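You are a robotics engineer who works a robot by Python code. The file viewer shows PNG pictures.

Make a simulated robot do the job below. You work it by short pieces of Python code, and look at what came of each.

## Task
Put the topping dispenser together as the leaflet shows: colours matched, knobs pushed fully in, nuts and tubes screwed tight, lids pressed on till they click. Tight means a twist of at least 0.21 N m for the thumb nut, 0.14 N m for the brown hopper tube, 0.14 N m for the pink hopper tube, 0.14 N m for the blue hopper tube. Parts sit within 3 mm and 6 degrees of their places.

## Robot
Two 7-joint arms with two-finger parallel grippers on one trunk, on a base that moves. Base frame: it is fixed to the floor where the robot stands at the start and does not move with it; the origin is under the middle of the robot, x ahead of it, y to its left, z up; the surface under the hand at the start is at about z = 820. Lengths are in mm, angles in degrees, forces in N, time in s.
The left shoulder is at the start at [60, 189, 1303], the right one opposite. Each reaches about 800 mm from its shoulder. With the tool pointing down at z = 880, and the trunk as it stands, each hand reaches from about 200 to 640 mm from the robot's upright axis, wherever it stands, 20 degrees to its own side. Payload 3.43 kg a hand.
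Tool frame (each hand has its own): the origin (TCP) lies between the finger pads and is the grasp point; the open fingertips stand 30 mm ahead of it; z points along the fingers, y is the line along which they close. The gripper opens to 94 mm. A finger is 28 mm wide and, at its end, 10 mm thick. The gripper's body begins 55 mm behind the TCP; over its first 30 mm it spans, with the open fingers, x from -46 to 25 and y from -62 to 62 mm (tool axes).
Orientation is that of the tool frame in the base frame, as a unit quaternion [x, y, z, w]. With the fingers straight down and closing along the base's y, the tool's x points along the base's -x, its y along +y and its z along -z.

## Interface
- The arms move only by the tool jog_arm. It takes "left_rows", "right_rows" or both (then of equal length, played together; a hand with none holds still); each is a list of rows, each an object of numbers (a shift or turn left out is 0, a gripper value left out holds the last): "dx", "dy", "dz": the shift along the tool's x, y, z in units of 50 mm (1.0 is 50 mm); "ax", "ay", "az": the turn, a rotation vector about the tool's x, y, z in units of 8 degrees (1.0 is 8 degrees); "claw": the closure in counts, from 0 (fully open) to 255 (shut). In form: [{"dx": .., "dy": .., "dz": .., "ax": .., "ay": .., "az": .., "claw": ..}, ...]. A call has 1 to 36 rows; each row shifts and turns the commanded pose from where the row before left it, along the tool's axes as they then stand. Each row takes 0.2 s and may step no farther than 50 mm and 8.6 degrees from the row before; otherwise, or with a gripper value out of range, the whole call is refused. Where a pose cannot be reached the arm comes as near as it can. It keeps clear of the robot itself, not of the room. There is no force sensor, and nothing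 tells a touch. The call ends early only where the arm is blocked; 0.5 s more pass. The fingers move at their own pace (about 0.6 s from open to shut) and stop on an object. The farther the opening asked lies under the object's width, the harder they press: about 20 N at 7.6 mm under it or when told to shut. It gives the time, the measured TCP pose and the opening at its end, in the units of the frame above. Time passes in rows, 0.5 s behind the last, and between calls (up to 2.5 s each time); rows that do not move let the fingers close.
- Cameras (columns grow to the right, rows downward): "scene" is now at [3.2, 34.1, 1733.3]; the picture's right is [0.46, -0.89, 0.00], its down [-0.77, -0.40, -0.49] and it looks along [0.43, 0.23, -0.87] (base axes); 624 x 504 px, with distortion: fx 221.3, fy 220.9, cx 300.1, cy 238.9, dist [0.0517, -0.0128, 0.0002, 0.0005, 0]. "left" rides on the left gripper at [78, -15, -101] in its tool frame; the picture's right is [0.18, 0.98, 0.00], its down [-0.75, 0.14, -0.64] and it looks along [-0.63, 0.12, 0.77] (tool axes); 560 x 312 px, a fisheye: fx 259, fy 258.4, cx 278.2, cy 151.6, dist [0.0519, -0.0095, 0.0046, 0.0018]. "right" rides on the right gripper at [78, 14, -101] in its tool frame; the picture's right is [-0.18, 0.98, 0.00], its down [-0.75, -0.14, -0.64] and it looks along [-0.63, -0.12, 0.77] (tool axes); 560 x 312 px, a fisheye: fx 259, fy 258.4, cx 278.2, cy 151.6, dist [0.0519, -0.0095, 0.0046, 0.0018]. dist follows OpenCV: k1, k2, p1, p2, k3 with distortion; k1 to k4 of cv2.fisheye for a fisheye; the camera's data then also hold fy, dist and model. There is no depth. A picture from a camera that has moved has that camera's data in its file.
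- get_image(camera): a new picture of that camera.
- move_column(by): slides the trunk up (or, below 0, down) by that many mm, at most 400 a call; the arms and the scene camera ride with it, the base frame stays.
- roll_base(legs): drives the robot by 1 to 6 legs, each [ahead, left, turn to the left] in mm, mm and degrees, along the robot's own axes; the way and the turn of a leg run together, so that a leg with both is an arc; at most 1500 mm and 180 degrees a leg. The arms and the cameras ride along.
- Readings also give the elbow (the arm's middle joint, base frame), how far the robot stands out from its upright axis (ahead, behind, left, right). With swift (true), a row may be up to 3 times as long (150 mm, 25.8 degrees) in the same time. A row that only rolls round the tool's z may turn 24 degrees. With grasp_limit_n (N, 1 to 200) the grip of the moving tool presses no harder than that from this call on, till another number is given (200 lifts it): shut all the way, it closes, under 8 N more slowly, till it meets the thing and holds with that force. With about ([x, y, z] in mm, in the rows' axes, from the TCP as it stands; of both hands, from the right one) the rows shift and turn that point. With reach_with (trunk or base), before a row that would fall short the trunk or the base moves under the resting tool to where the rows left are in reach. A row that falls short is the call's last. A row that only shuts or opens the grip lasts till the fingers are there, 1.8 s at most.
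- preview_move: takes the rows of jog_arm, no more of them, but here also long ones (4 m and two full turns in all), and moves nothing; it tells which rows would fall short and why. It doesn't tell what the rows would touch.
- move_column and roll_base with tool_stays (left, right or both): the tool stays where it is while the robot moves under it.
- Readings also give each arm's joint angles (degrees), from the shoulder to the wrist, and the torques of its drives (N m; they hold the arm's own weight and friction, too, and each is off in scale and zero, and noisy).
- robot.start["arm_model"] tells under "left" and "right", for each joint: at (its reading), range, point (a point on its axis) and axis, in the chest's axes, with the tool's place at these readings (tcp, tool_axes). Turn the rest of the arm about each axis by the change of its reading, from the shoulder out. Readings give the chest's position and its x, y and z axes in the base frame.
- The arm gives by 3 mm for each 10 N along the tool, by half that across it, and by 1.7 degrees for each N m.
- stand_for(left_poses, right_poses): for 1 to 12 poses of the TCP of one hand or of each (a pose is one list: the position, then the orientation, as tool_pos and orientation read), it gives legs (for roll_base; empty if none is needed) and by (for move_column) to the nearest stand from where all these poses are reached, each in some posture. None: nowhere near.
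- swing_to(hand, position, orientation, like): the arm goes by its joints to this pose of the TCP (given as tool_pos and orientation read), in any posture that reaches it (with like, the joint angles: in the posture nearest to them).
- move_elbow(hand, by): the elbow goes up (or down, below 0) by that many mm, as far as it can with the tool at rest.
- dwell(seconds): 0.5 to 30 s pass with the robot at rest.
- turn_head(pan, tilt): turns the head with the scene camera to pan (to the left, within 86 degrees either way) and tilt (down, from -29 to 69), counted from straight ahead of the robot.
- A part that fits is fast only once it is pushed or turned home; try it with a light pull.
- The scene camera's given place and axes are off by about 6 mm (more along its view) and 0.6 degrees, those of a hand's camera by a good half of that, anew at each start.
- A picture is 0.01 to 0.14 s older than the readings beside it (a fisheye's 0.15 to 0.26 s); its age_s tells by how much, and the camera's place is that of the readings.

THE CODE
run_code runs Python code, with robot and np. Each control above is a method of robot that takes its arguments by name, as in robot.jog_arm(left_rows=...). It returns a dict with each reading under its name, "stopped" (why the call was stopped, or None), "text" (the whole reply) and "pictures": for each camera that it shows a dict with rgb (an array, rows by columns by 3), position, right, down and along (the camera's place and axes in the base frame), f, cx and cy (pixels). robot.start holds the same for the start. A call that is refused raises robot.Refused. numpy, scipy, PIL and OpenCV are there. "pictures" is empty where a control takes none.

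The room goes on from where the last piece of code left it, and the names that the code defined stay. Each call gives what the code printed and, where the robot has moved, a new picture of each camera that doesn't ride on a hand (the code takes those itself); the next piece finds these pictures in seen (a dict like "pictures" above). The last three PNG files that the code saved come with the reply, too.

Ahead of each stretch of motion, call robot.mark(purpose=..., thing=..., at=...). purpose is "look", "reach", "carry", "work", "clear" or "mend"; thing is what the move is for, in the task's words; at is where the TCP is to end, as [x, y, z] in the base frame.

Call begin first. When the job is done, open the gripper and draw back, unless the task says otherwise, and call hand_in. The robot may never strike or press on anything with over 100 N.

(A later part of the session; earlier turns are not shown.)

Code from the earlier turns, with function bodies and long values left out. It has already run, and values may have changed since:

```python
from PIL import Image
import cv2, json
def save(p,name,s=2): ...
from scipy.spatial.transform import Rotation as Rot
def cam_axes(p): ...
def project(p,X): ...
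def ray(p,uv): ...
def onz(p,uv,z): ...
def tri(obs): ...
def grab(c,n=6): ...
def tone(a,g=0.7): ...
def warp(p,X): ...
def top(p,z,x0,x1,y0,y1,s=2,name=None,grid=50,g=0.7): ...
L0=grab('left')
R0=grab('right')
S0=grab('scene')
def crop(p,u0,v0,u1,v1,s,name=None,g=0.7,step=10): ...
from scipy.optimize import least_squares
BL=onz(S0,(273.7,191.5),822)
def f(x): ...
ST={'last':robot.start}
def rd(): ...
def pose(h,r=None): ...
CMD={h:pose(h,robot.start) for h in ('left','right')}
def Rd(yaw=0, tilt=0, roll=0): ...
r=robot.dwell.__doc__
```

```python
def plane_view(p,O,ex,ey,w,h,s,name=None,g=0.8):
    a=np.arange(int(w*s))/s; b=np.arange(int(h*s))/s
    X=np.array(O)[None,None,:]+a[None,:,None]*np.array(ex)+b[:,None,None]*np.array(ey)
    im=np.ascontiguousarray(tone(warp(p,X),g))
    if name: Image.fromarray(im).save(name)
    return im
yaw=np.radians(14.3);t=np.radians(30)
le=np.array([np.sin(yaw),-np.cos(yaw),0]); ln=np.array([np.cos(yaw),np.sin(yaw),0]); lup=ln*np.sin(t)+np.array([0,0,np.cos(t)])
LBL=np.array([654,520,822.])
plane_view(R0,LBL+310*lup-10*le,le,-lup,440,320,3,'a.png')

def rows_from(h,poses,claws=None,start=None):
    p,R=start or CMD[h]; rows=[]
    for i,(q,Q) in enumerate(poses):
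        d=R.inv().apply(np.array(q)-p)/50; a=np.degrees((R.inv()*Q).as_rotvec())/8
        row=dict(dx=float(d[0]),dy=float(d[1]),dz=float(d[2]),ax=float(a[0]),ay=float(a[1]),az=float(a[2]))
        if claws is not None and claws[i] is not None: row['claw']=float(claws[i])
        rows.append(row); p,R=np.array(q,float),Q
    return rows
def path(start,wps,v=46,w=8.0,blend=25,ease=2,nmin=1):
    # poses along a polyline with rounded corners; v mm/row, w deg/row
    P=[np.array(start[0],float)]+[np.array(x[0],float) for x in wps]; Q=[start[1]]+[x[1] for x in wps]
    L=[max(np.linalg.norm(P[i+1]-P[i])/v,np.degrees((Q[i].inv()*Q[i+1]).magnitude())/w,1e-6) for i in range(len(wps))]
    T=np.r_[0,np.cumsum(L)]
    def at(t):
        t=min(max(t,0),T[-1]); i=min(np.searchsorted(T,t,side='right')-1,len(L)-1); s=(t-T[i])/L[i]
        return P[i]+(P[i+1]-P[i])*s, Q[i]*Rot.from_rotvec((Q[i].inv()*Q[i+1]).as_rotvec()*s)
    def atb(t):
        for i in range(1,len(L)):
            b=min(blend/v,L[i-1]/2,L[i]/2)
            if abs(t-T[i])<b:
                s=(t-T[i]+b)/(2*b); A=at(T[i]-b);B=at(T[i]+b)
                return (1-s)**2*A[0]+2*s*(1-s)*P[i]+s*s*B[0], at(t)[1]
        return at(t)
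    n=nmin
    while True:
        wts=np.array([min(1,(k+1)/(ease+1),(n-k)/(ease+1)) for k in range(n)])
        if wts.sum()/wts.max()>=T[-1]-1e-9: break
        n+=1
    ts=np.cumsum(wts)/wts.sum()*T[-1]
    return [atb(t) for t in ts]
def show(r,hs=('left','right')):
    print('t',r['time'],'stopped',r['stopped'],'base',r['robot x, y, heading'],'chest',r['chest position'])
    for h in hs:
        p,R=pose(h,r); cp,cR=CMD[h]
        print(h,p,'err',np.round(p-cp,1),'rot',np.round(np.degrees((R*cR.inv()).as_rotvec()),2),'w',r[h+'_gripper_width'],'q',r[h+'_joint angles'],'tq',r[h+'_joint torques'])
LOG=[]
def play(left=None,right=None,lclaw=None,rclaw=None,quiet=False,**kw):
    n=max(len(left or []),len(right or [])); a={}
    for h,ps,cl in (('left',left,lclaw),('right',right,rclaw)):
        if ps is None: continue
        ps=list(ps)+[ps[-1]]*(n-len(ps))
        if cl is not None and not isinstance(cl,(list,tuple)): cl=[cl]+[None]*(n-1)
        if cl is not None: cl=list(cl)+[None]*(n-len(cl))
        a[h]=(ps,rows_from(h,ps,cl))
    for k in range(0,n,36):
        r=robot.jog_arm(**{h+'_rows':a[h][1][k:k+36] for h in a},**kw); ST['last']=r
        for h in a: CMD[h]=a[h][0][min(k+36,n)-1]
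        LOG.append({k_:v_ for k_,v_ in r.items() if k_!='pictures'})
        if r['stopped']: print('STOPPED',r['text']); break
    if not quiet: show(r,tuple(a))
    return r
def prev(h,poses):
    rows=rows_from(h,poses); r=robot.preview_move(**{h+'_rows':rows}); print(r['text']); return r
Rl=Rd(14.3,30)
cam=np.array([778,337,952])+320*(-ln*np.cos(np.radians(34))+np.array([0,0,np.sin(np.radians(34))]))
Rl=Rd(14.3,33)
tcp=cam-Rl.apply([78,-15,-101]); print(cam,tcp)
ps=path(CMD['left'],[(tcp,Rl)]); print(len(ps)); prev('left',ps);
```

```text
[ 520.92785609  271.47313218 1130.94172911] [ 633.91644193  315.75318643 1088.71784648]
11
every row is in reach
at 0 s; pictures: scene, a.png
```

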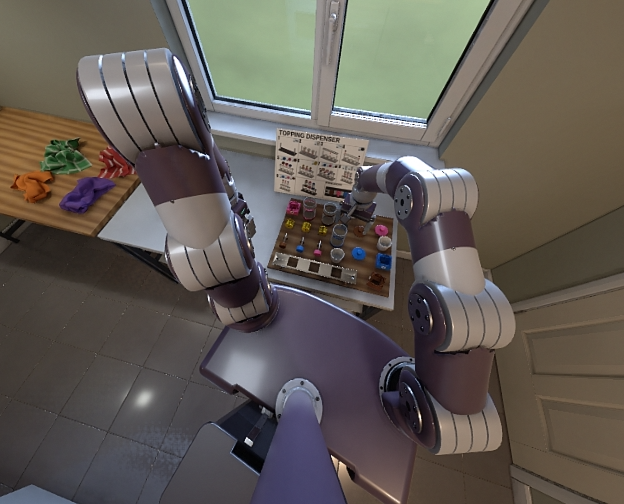

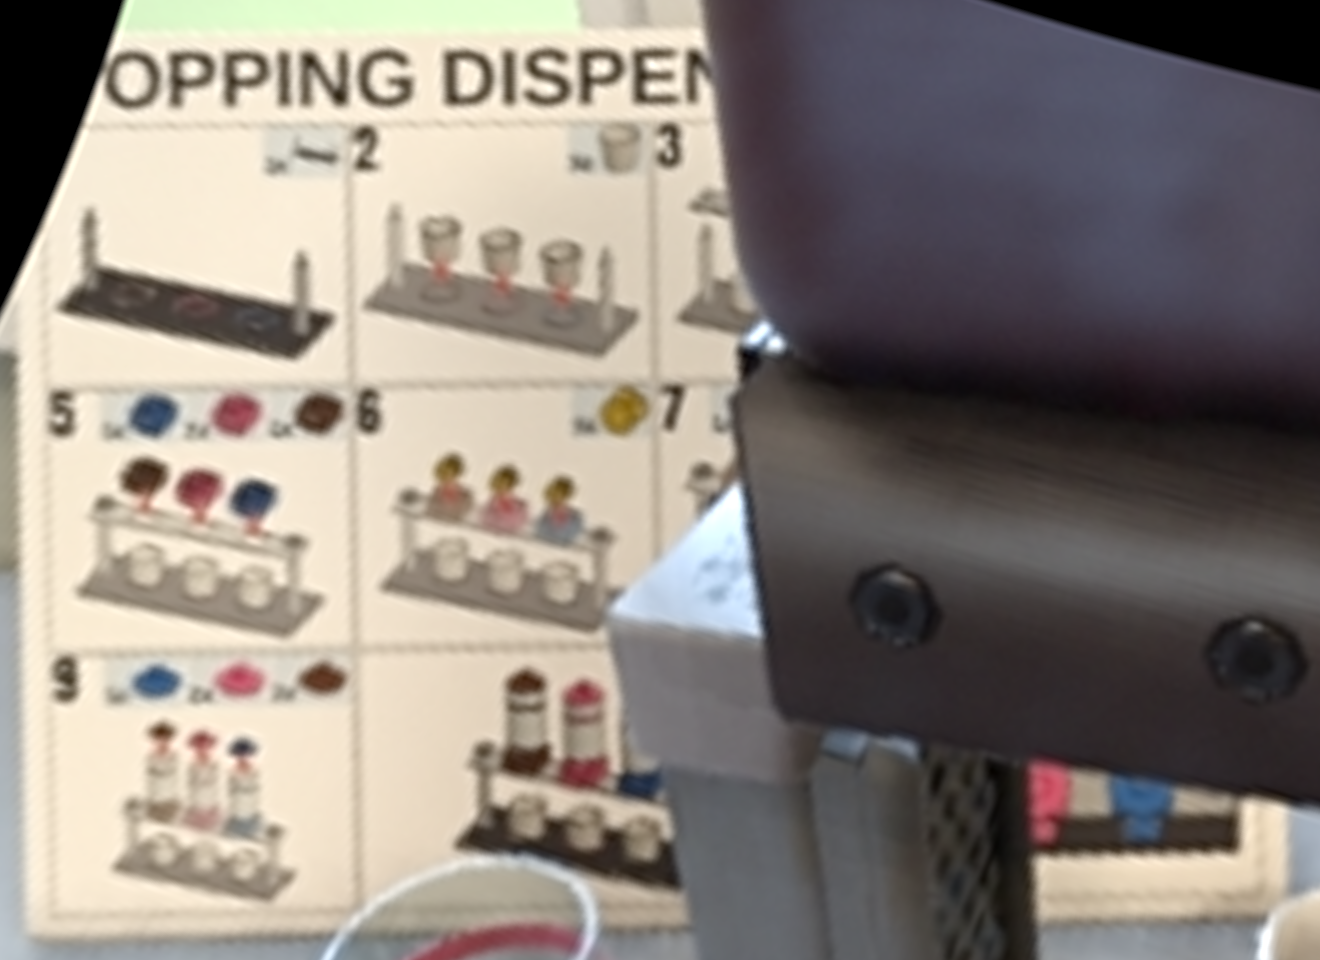

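```python
def tool_of(h,r=None): return pose(h,r)
# nominal camera in tool frame, from the readings
def nominal(p,h,r):
    tp,tR=pose(h,r); return tR.inv().apply(np.array(p['position'])-tp), tR.inv()*Rot.from_matrix(cam_axes(p).T)
print(nominal(L0,'left',robot.start)[0],nominal(R0,'right',robot.start)[0])
NOM={'left':nominal(L0,'left',robot.start),'right':nominal(R0,'right',robot.start)}
def predict(h,tp,tR,base=None):
    p=dict(base or (L0 if h=='left' else R0)); t,R=NOM[h]; M=(tR*R).as_matrix()
    p.update(position=tp+tR.apply(t),right=M[:,0],down=M[:,1],along=M[:,2]); return p
Rl=Rd(2,36); tcp=np.array([520,262,1125])-Rl.apply([78,-15,-101]); print(tcp)
pp=predict('left',tcp,Rl)
for a in (0,210,315,420):
    print([np.round(project(pp,LBL+a*le+b*lup)) for b in (0,180,270)])
ps=path(CMD['left'],[(tcp,Rl)]); prev('left',ps)
robot.mark(purpose='look',thing='leaflet',at=list(map(float,tcp)))
r=play(left=ps)
print(r['text']); print(r['pictures'].keys())
PICS={}
def snap(h,key,n=6):
    p=grab(h,n); p['hand']=h; p['key']=key
    if h!='scene': p['tool']=pose(h); p['cmd']=CMD[h]; p['width']=rd()[h+'_gripper_width']
    PICS[key]=p; return p
for k,p,h in (('L0',L0,'left'),('R0',R0,'right')):
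    p['hand']=h;p['key']=k;p['tool']=pose(h,robot.start);p['cmd']=p['tool'];p['width']=93.9;PICS[k]=p
PICS['S0']=S0
L1=snap('left','L1'); S1=snap('scene','S1')
plane_view(L1,LBL+310*lup-10*le,le,-lup,440,320,3.5,'a.png'); crop(L1,0,0,560,312,3,'b.png',step=20);
```

```text
[  76.70564679  -15.8        -102.74679435] [  78.47528415   15.85305668 -101.61860249]
[ 641.8715384   281.26499106 1089.13653325]
[array([475., -17.]), array([466., 113.]), array([452., 176.])]
[array([322., -46.]), array([313.,  94.]), array([306., 164.])]
[array([238., -46.]), array([229.,  89.]), array([228., 157.])]
[array([166., -38.]), array([158.,  87.]), array([160., 150.])]
every row is in reach
t 3.6 stopped None base [-0.3, -4.2, 0.1] chest [2.2, 1.0, 1302.7]
left [ 641.6  278.9 1091.4] err [-0.3 -2.4  2.3] rot [-0.02 -0.   -0.08] w 93.9 q [10.5, 40.7, 29.7, 69.4, 49.8, 6.6, -56.6] tq [-0.1, -13.95, -10.76, -5.02, 0.0, -0.45, 0.12]
time: 3.6
left_tool_pos: [641.6, 278.9, 1091.4]
left_orientation: [-0.016, 0.951, 0.005, 0.309]
left_gripper_width: 93.9
left_joint angles: [10.5, 40.7, 29.7, 69.4, 49.8, 6.6, -56.6]
left_joint torques: [-0.1, -13.95, -10.76, -5.02, 0.0, -0.45, 0.12]
left_elbow: [319.7, 236.8, 1442.2]
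right_tool_pos: [473.5, 65.0, 1086.2]
right_orientation: [-0.001, 1.0, -0.001, -0.002]
right_gripper_width: 93.9
right_joint angles: [-31.7, 46.3, 13.3, 76.3, -0.1, 44.1, 31.8]
right_joint torques: [-2.2, -10.67, -8.92, -6.41, 0.21, 0.22, -0.02]
right_elbow: [288.0, -46.8, 1462.7]
left joints allow a turn about the tool's z of: [150.0, -270.0]
trunk travel left (down, up): [-875.0, 115.0]
robot x, y, heading: [-0.3, -4.2, 0.1]
stands out: [672.0, 230.0, 341.0, 278.0]
chest position: [2.2, 1.0, 1302.7]
chest axes: [[1.0, 0.0, -0.0022], [0.0, 1.0, -0.001], [0.0022, 0.001, 1.0]]
head pan, tilt: [27.6, 60.6]
dict_keys([])
at 4 s; pictures: scene, a.png, b.png
```

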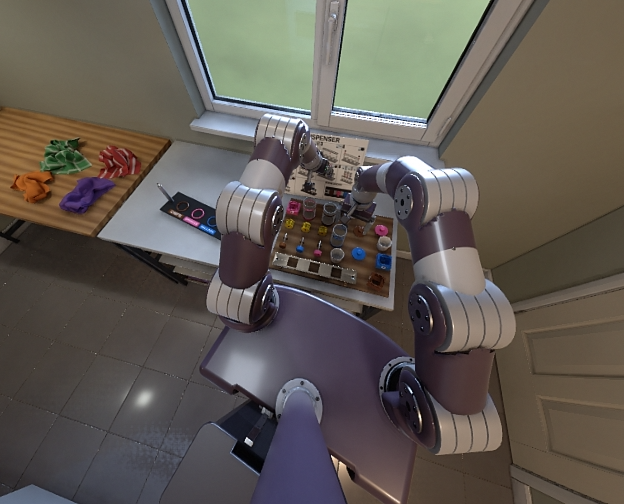

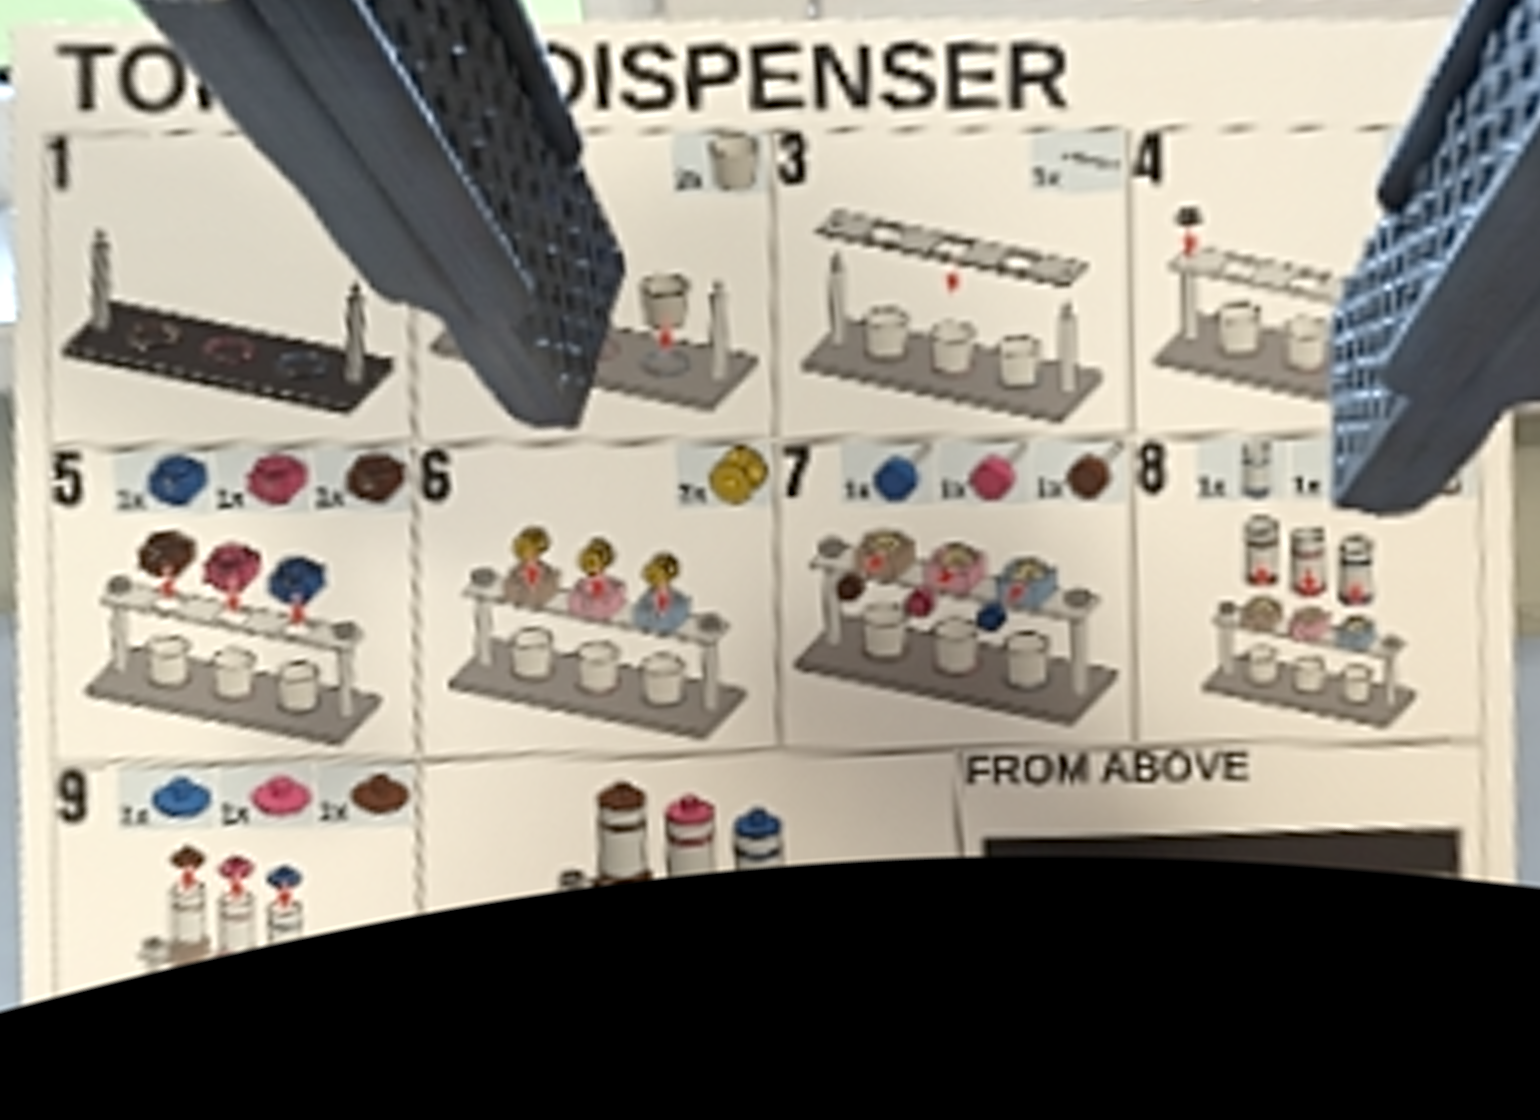

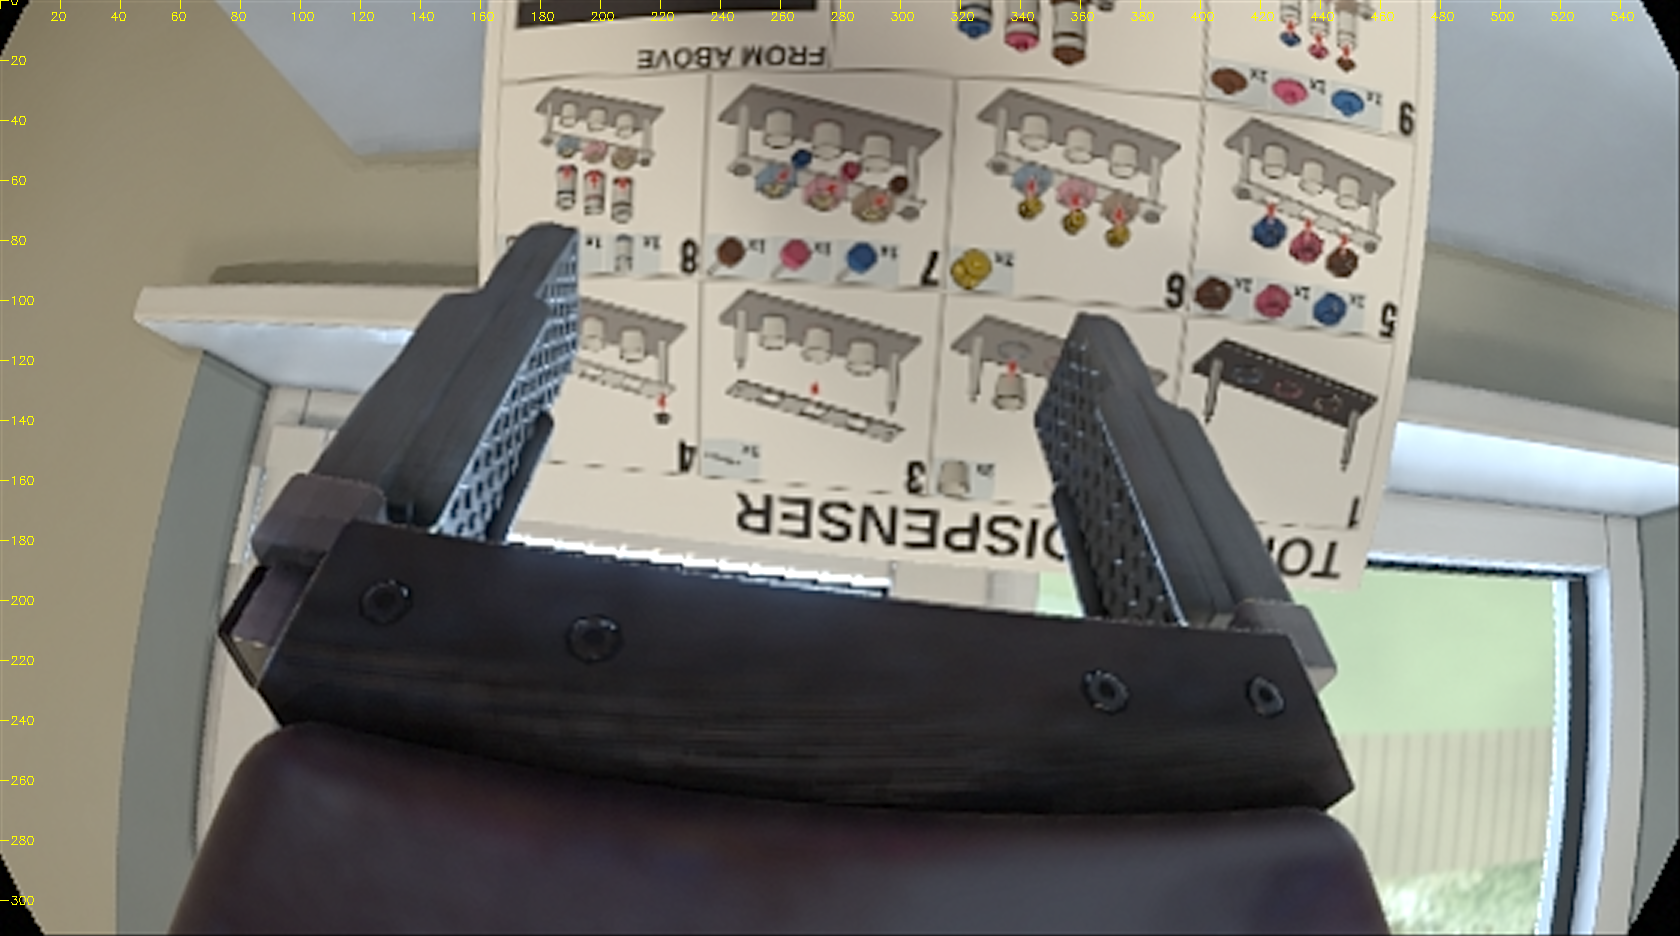

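```python
AM=robot.start['arm_model']
def fk(h,q,full=False):
    m=AM[h]; R=np.eye(3); t=np.zeros(3); pts=[]
    for i in range(7):
        a=np.array(m['axis'][i]);a=a/np.linalg.norm(a); c=np.array(m['point'][i])
        pts.append(R@c+t)
        Ri=Rot.from_rotvec(a*np.radians(q[i]-m['at'][i])).as_matrix()
        t=R@(c-Ri@c)+t; R=R@Ri
    p=R@np.array(m['tcp'])+t; M=R@np.array(m['tool_axes']).T
    return (p,M,pts) if full else (p,M)
def fkw(h,r):
    p,M=fk(h,r[h+'_joint angles']); C=np.array(r['chest axes']).T
    return np.array(r['chest position'])+C@p, Rot.from_matrix(C@M)
for r in (robot.start,rd()):
    for h in ('left','right'):
        p,R=fkw(h,r); tp,tR=pose(h,r); print(h,np.round(tp-p,1),np.round(np.degrees((tR*R.inv()).as_rotvec()),2))
print(nominal(L1,'left',rd())[0], np.degrees((nominal(L1,'left',rd())[1]*NOM['left'][1].inv()).as_rotvec()))
R1=snap('right','R1'); print(nominal(R1,'right',rd())[0],R1['position'],R0['position'])
print(robot.get_image(camera='left')['text'])
top(S1,830,200,520,540,1020,3,'a.png'); top(L0,830,200,520,540,1020,3,'b.png');
```

```text
left [ 1.3  2.8 -2. ] [ 0.01  0.11 -0.  ]
right [ 2.2  1.9 -1.2] [-0.11  0.22  0.12]
left [ 2.3  1.6 -2.5] [-0.09  0.17  0.03]
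right [ 2.6  1.2 -1.5] [-0.07  0.21  0.15]
[  77.20179351  -17.31972029 -102.06346246] [-0.07500849 -0.02243044  0.0779055 ]
[  78.37508555   15.95285588 -101.61920268] [ 395.5   81.  1188.1] [ 395.4   81.3 1187.9]
taken
at 4 s; pictures: a.png, b.png
```

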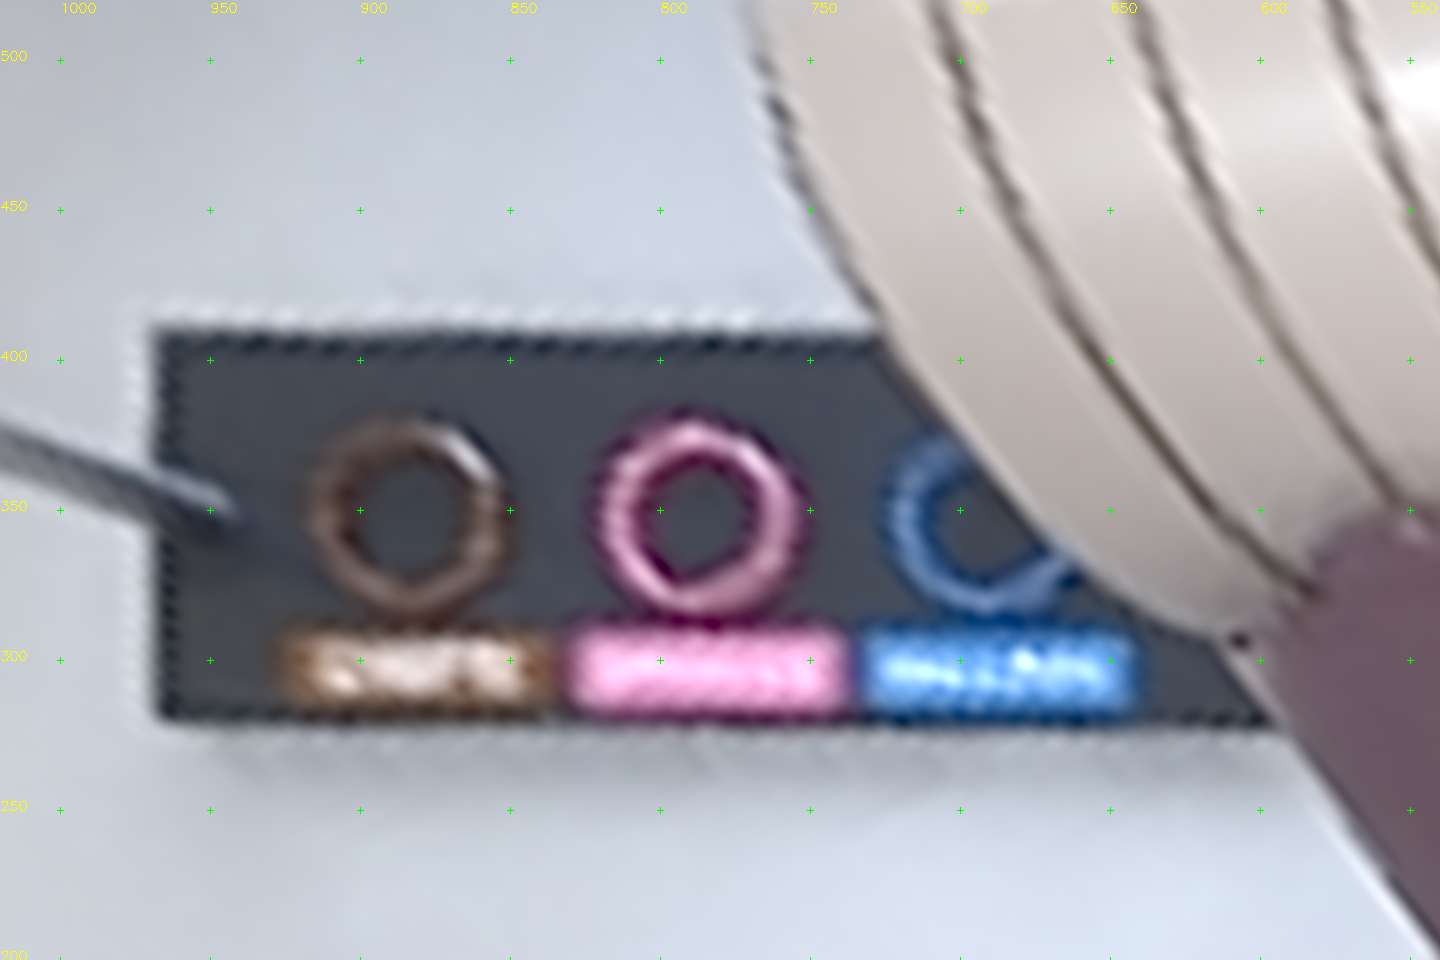

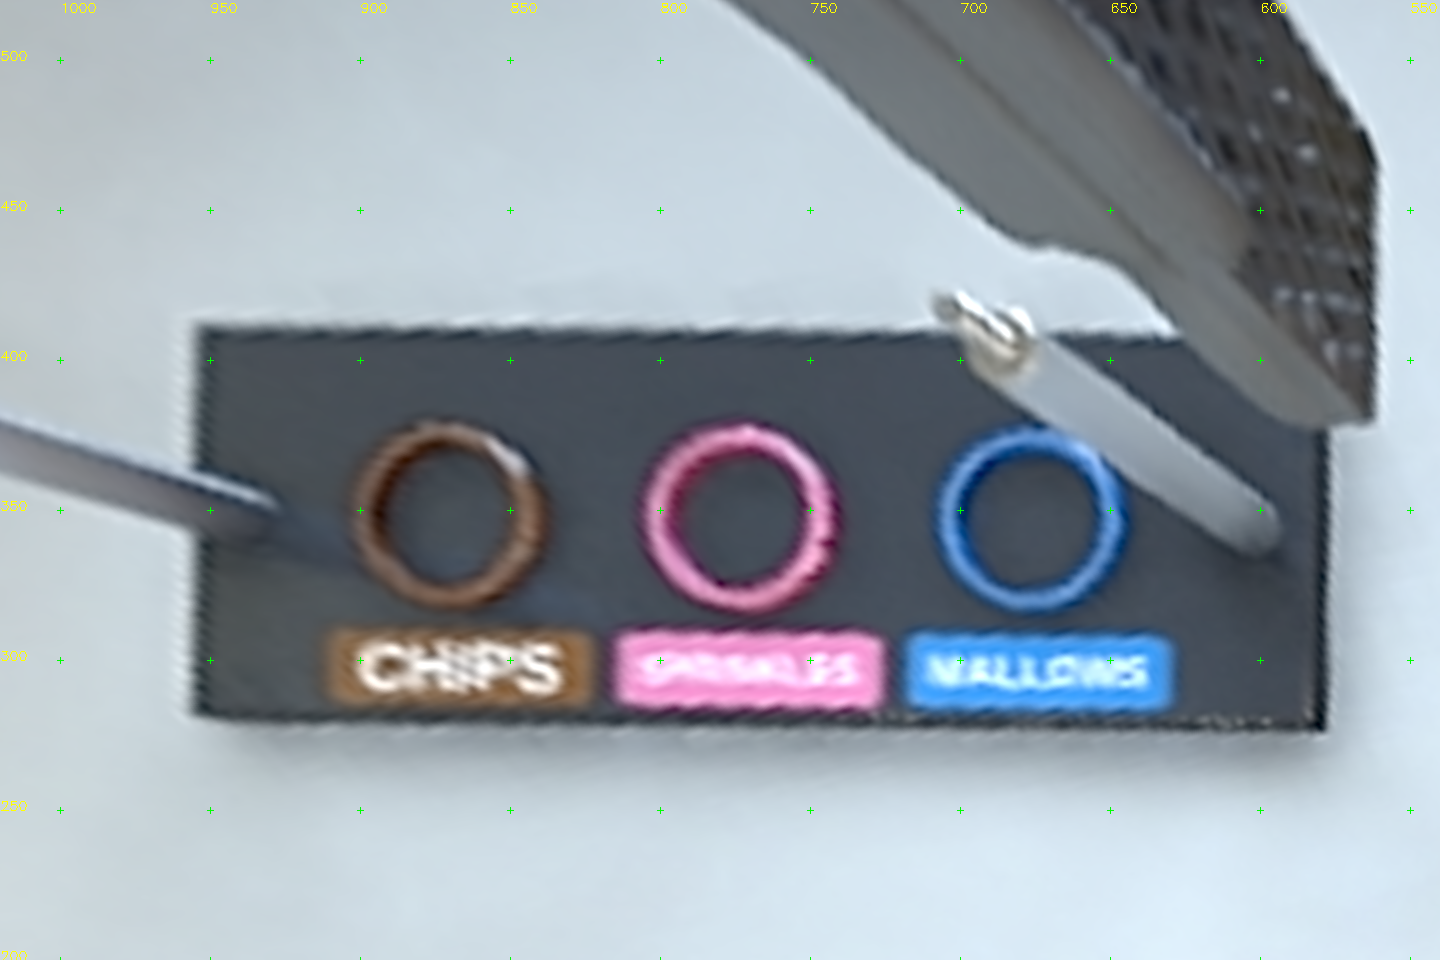

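```python
def draw(im,p,pts,u0,v0,s,col=(0,255,0),closed=False,th=1):
    uv=(project(p,pts)-[u0,v0])*s
    if np.abs(uv).max()>1e5: return
    cv2.polylines(im,[np.round(uv*16).astype(np.int32)],closed,col,th,cv2.LINE_AA,4)
def seg(a,b,n=12): return np.linspace(np.array(a,float),np.array(b,float),n)
def toolcam(h,p=None):
    p=dict(p or (L0 if h=='left' else R0)); t,R=NOM[h]; M=R.as_matrix()
    p.update(position=np.array([78,-15,-101.] if h=='left' else [78,14,-101.]),right=M[:,0],down=M[:,1],along=M[:,2]); return p
for h,P,nm in (('left',L1,'a.png'),('right',R0,'b.png')):
    p=toolcam(h,P); ims=[]
    for (u0,v0) in ((110,60),(330,60)):
        im=crop(p,u0,v0,u0+115,v0+155,7,g=0.55)
        for sy in (-1,1):
            for sx in (-1,1): draw(im,p,seg([14*sx,47*sy,-40],[14*sx,47*sy,30]),u0,v0,7)
            for z in (0,30): draw(im,p,seg([-14,47*sy,z],[14,47*sy,z]),u0,v0,7)
        ims.append(im)
    Image.fromarray(np.hstack(ims)).save(nm)
```

```text
at 4 s; pictures: a.png, b.png
```

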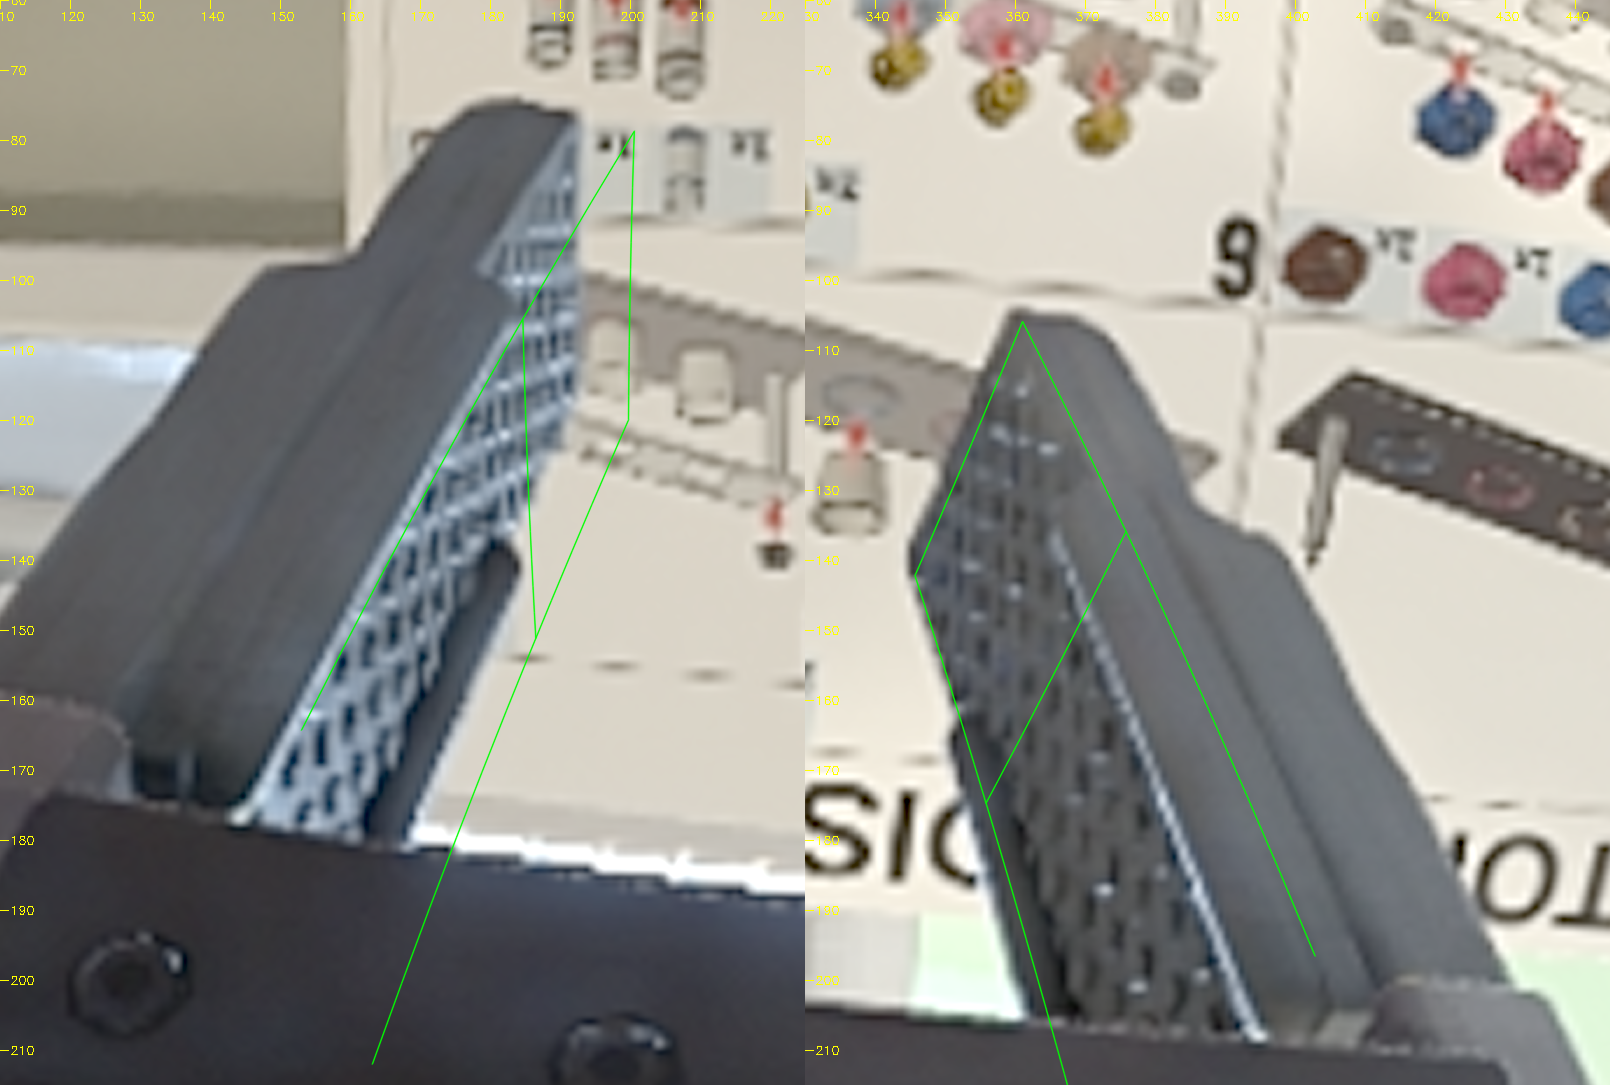

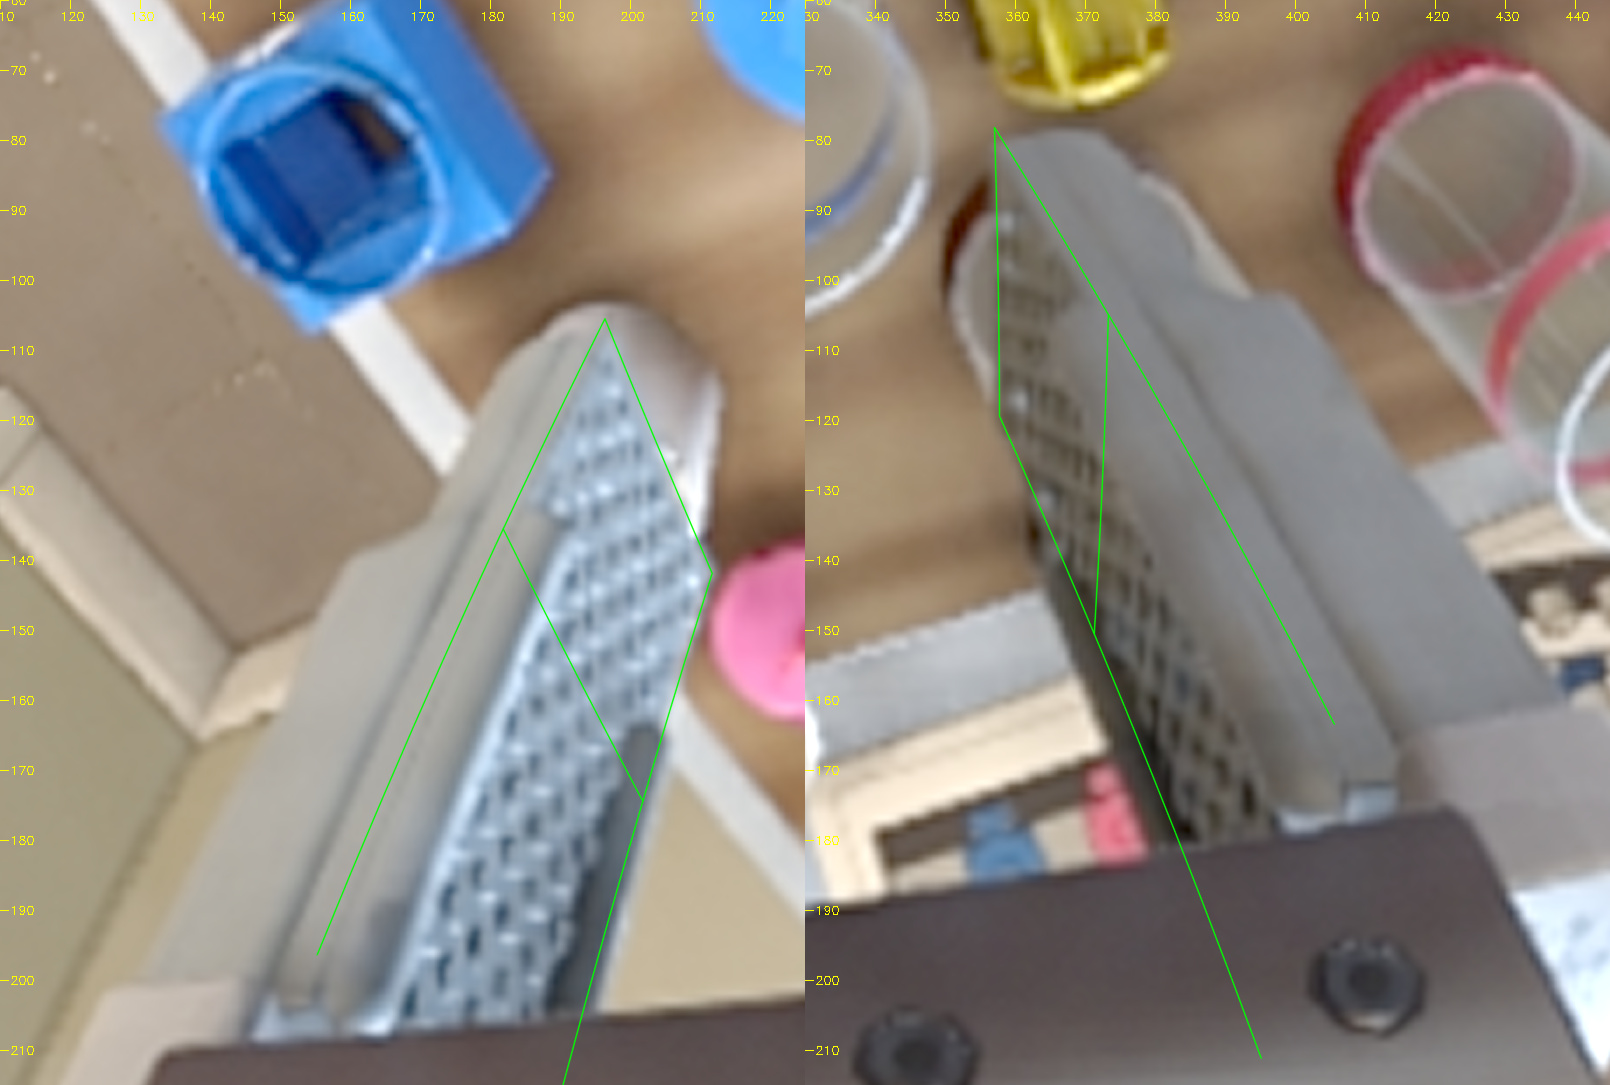

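```python
crop(S1,140,170,230,250,12,'a.png')
ims=[crop(R0,285,130,345,190,8),crop(R0,245,0,315,60,8),crop(L0,45,110,105,170,8)]
ims2=[crop(L0,80,70,140,130,8),crop(S1,325,242,348,265,21)[:480,:480],crop(S1,372,230,395,253,21)[:480,:480]]
A=np.hstack(ims);B=np.hstack(ims2);B=np.pad(B,((0,0),(0,A.shape[1]-B.shape[1]),(0,0)))
Image.fromarray(np.vstack([A,B])).save('b.png')
def P7(p,R): return [float(x) for x in p]+[float(x) for x in R.as_quat()]
for a in (dict(left_poses=[P7([705,88,885],Rd(13))]),dict(right_poses=[P7([705,88,885],Rd(13))]),dict(right_poses=[P7([600,-95,885],Rd(13))]),dict(left_poses=[P7([705,88,885],Rd(13))],right_poses=[P7([600,-95,885],Rd(13))]),dict(left_poses=[P7([347,870,885],Rd(0))],right_poses=[P7([347,675,885],Rd(0))]),dict(left_poses=[P7([900,300,885],Rd(0))])):
    print(robot.stand_for(**a)['text'])
```

```text
legs: [[375.0, -450.0, 0.0]]
by: -100.0
legs: [[75.0, -75.0, 0.0], [0.0, 0.0, 90.0]]
by: -100.0
legs: [[75.0, 0.0, 0.0], [0.0, 0.0, 15.0]]
by: 0.0
legs: [[375.0, -450.0, 0.0], [0.0, 0.0, 15.0]]
by: -100.0
legs: [[-75.0, 525.0, 0.0], [0.0, 0.0, 15.0]]
by: -100.0
legs: [[825.0, -375.0, 0.0], [0.0, 0.0, 15.0]]
by: -200.0
at 4 s; pictures: scene, a.png, b.png
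```

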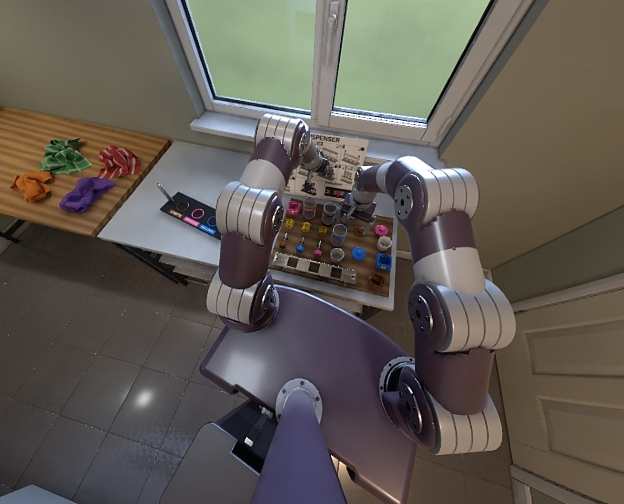

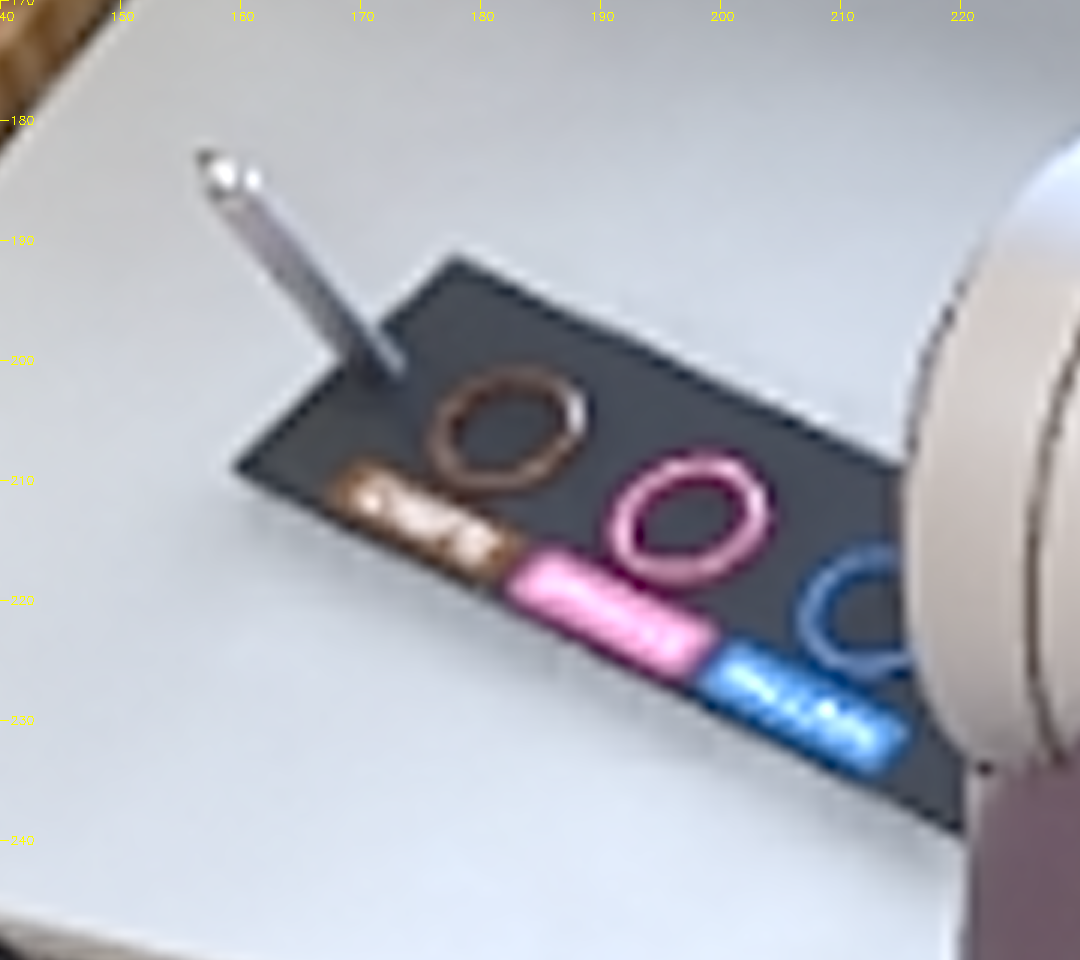

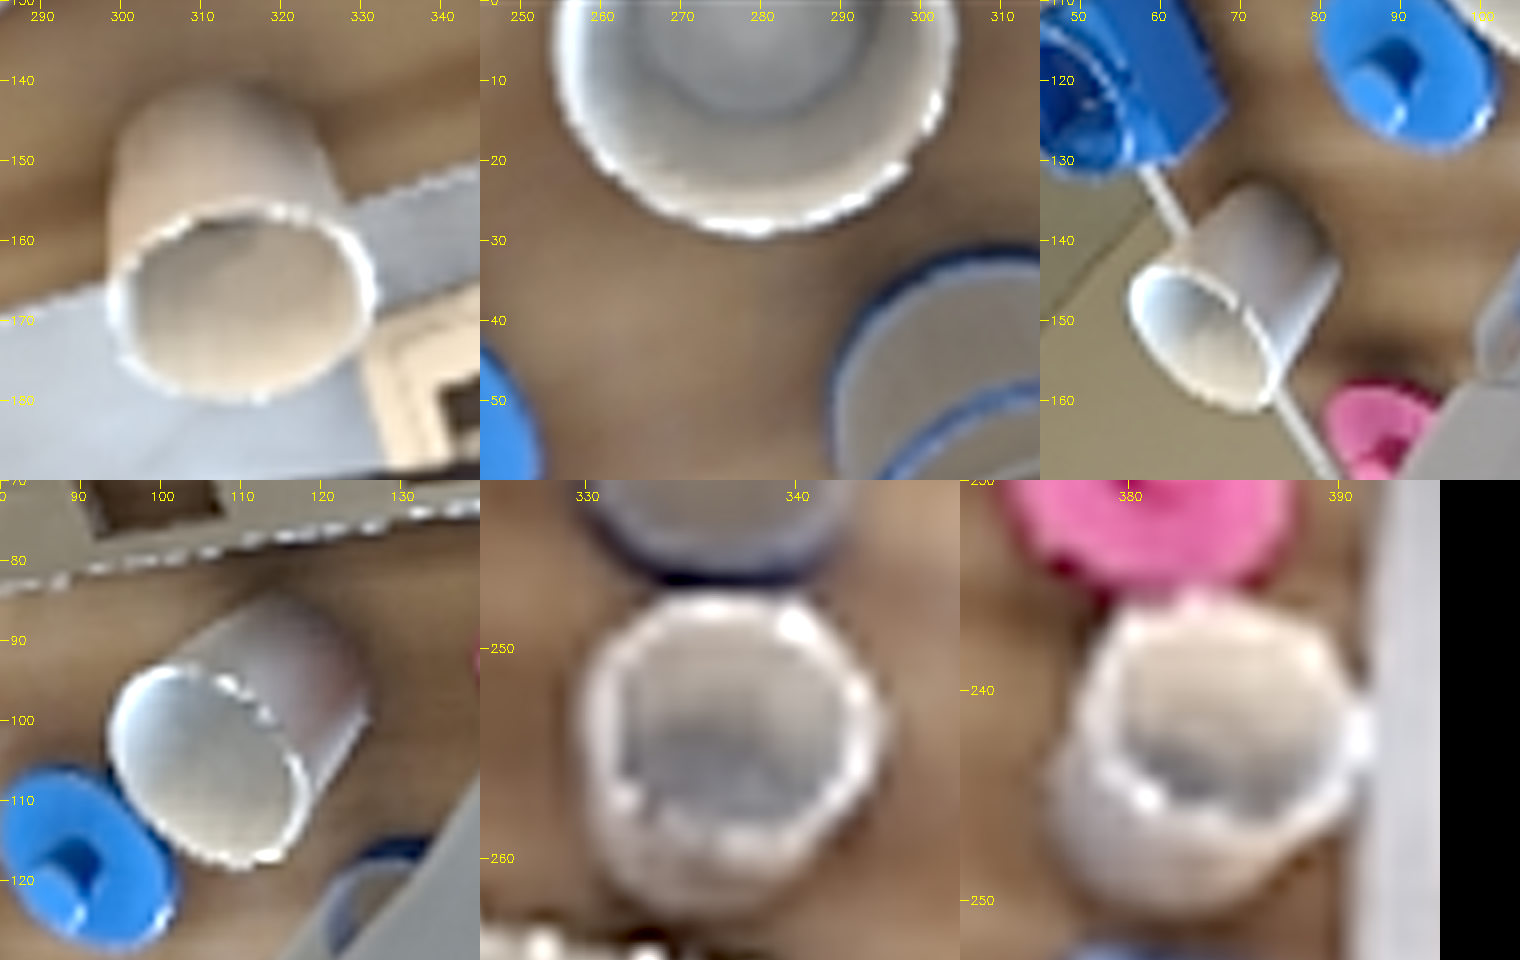

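```python
def height(p,uv,xy):
    v=ray(p,uv)[0]; o=np.array(p['position']); t=((np.array(xy[:2])-o[:2])@v[:2])/(v[:2]@v[:2]); return o+v*t
b=onz(L0,(384,93),830); print(b,height(L0,(405.3,123.5),b),height(L0,(409.5,131),b))
b=onz(L0,(492,126),830); print(b,height(L0,(518,155),b),height(L0,(521,160),b))
print('cup A rim',tri([(L0,(106.2,105.5)),(R0,(279.5,5))]))
print('cup B rim',tri([(L0,(65.5,152)),(S1,(384.5,241))]))
b=onz(R0,(311.5,151),826); print('cup C',b,height(R0,(315.2,167.7),b))
print('blue lid knob',tri([(L0,(88,122.5)),(R0,(229,63))]))
print('tray corner',tri([(L0,(263,186)),(R0,(477,105.5))]))
print('wall',onz(S0,(490,268),0),onz(S0,(525,460),0),onz(S0,(400,252),0))
TH=np.radians(13.2); U=np.array([np.cos(TH),np.sin(TH),0]); V=np.array([-np.sin(TH),np.cos(TH),0])
def uv_(p): return np.round([np.dot(p[:2],U[:2]),np.dot(p[:2],V[:2])])
print(uv_(onz(S0,(490,268),0)),uv_(onz(S0,(525,460),0)))
def ik(h,p,R,base,chestz=1302,q0=None):
    x,y,hd=base; C=Rot.from_euler('z',hd,degrees=True)
    pc=C.inv().apply(np.array(p)-[x,y,chestz]); Rc=(C.inv()*R).as_matrix()
    lo,hi=np.array(AM[h]['range']).T
    q0=np.array(q0 if q0 is not None else ([10,40,20,85,0,35,-10] if h=='left' else [-10,40,20,85,0,35,10]),float)
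    def f(q):
        a,M=fk(h,q); return np.r_[a-pc,200*Rot.from_matrix(M.T@Rc).as_rotvec(),0.002*(q-q0)]
    s=least_squares(f,np.clip(q0,lo+1.1,hi-1.1),bounds=(lo+1,hi-1)); return np.round(s.x,0),round(float(np.linalg.norm(s.fun[:6])),1)
def stand(u,v,hd=13.2): p=u*U+v*V; return (p[0],p[1],hd)
for cz in (1302,1250,1220):
    print(cz,ik('right',[705,88,880],Rd(13,15),stand(55,0),cz),ik('left',[598,280,930],Rd(13,0),stand(55,0),cz),ik('left',[595,365,870],Rd(13,0),stand(55,0),cz),ik('left',[355,140,860],Rd(13,0),stand(55,0),cz),ik('left',[348,869,1150],Rd(0,0),stand(55,670),cz))
```

```text
[343.9885964  603.28521839 830.        ] [343.49161707 603.6405629  938.5140518 ] [344.25837611 603.09104237 958.80201887]
[348.00180746 939.74171612 830.        ] [348.38276938 939.6237108  942.11774514] [350.47450052 938.96599907 956.90065983]
cup A rim (array([434.95360863,  73.94803371, 884.87872402]), [array([0.7, 0.9]), array([-1.5, -1.3])])
cup B rim (array([573.53743782, -74.09751249, 897.81035352]), [array([0.3, 1.6]), array([-0.1,  0.9])])
cup C [702.26189075  86.24214988 826.        ] [702.21897969  88.16107951 870.85684799]
blue lid knob (array([500.08854541,  -4.58066079, 862.39595898]), [array([0.3, 0.3]), array([-0.6, -0.4])])
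tray corner (array([646.14752329, 409.82554989, 831.77880418]), [array([-0. , -0.1]), array([0.1, 0.1])])
wall [ 1341.93217927 -1008.78069258     0.        ] [  194.44422728 -1278.05200855     0.        ] [1150.43844687 -336.91026487    0.        ]
[ 1076. -1289.] [ -103. -1289.]
1302 (array([-12., 112., -12.,  20.,  -4.,  46.,  15.]), 1.6) (array([-6., 82.,  6., 47.,  0., 46.,  5.]), 0.0) (array([  3., 108., -12.,  30.,   0.,  54.,  -4.]), 2.9) (array([-27.,  57.,  40.,  89.,  -1.,  -5.,  27.]), 0.0) (array([-12.,  30.,  16.,  89.,   0.,  44.,  -1.]), 0.0)
1250 (array([-12.,  89.,   1.,  37.,  -5.,  38.,  16.]), 0.0) (array([-6., 72.,  8., 53.,  0., 47.,  5.]), 0.0) (array([ 3., 90.,  1., 38.,  0., 51., -4.]), 0.0) (array([-27.,  47.,  38.,  98.,  -2.,  -4.,  28.]), 0.0) (array([-12.,  26.,  13.,  88.,   0.,  52.,  -1.]), 0.0)
1220 (array([-12.,  83.,   3.,  42.,  -5.,  37.,  16.]), 0.0) (array([-6., 68.,  8., 56.,  0., 49.,  5.]), 0.0) (array([ 3., 83.,  3., 43.,  0., 51., -4.]), 0.0) (array([-27.,  38.,  44.,  98.,  18.,   0.,   8.]), 0.0) (array([-12.,  36., -12., 102.,   0.,  54.,  -1.]), 3.4)
at 4 s; pictures: none, as the robot has not moved
```

```python
def sync(r,hs=('left','right')):
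    ST['last']=r; LOG.append({k_:v_ for k_,v_ in r.items() if k_!='pictures'})
    for h in hs: CMD[h]=pose(h,r)
robot.mark(purpose='reach',thing='cups',at=[435,74,980])
r=robot.roll_base(legs=[[54.6,8,13.1]]); sync(r); show(r); print(r['pictures'].keys())
L2=snap('left','L2');R2=snap('right','R2')
r=robot.move_column(by=-50); sync(r); show(r)
L3=snap('left','L3');R3=snap('right','R3');S3=snap('scene','S3')
def diag(h,p):
    r=rd(); f,F=fkw(h,r); tp,tR=pose(h,r); n=nominal(p,h,r)
    print(h,'read-fk',np.round(tp-f,1),np.round(np.degrees((tR*F.inv()).as_rotvec()),2),'cam in tool',np.round(n[0],1),np.round(np.degrees((n[1]*NOM[h][1].inv()).as_rotvec()),2))
diag('left',L3);diag('right',R3)
crop(R3,0,0,560,230,3,'a.png',step=20);crop(L3,0,0,560,230,3,'b.png',step=20);
```

```text
t 5.4 stopped None base [50.8, 12.6, 12.9] chest [56.1, 18.4, 1303.0]
left [ 614.6  430.4 1093. ] err [0. 0. 0.] rot [0. 0. 0.] w 93.9 q [10.5, 40.5, 29.9, 69.5, 49.8, 6.6, -56.6] tq [-0.35, -14.89, -10.15, -5.17, 0.14, -0.52, 0.06]
right [ 498.8  185.6 1086.9] err [0. 0. 0.] rot [0. 0. 0.] w 93.9 q [-31.7, 46.2, 13.3, 76.4, -0.1, 44.0, 31.8] tq [-1.76, -10.79, -9.11, -6.11, 0.26, 0.06, -0.01]
dict_keys([])
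t 6.6 stopped None base [50.7, 12.6, 12.9] chest [55.8, 15.9, 1251.7]
left [ 614.1  431.6 1043.2] err [0. 0. 0.] rot [0. 0. 0.] w 93.9 q [10.6, 40.4, 30.1, 69.4, 49.5, 6.7, -56.4] tq [-0.07, -14.07, -10.8, -5.52, 0.02, -0.45, 0.11]
right [ 498.7  184.7 1035.7] err [0. 0. 0.] rot [0. 0. 0.] w 93.9 q [-31.7, 45.9, 14.1, 75.7, -0.1, 44.3, 31.8] tq [-2.05, -10.54, -9.64, -6.63, 0.22, 0.18, -0.03]
left read-fk [1.4 2.8 0.6] [-0.04 -0.07 -0.03] cam in tool [  77.1  -17.1 -100.3] [-0.1   0.04 -0.03]
right read-fk [ 0.3  1.9 -1.5] [-0.19  0.09 -0.01] cam in tool [  76.    15.2 -101.8] [ 0.06  0.14 -0.07]
at 7 s; pictures: scene, a.png, b.png
```

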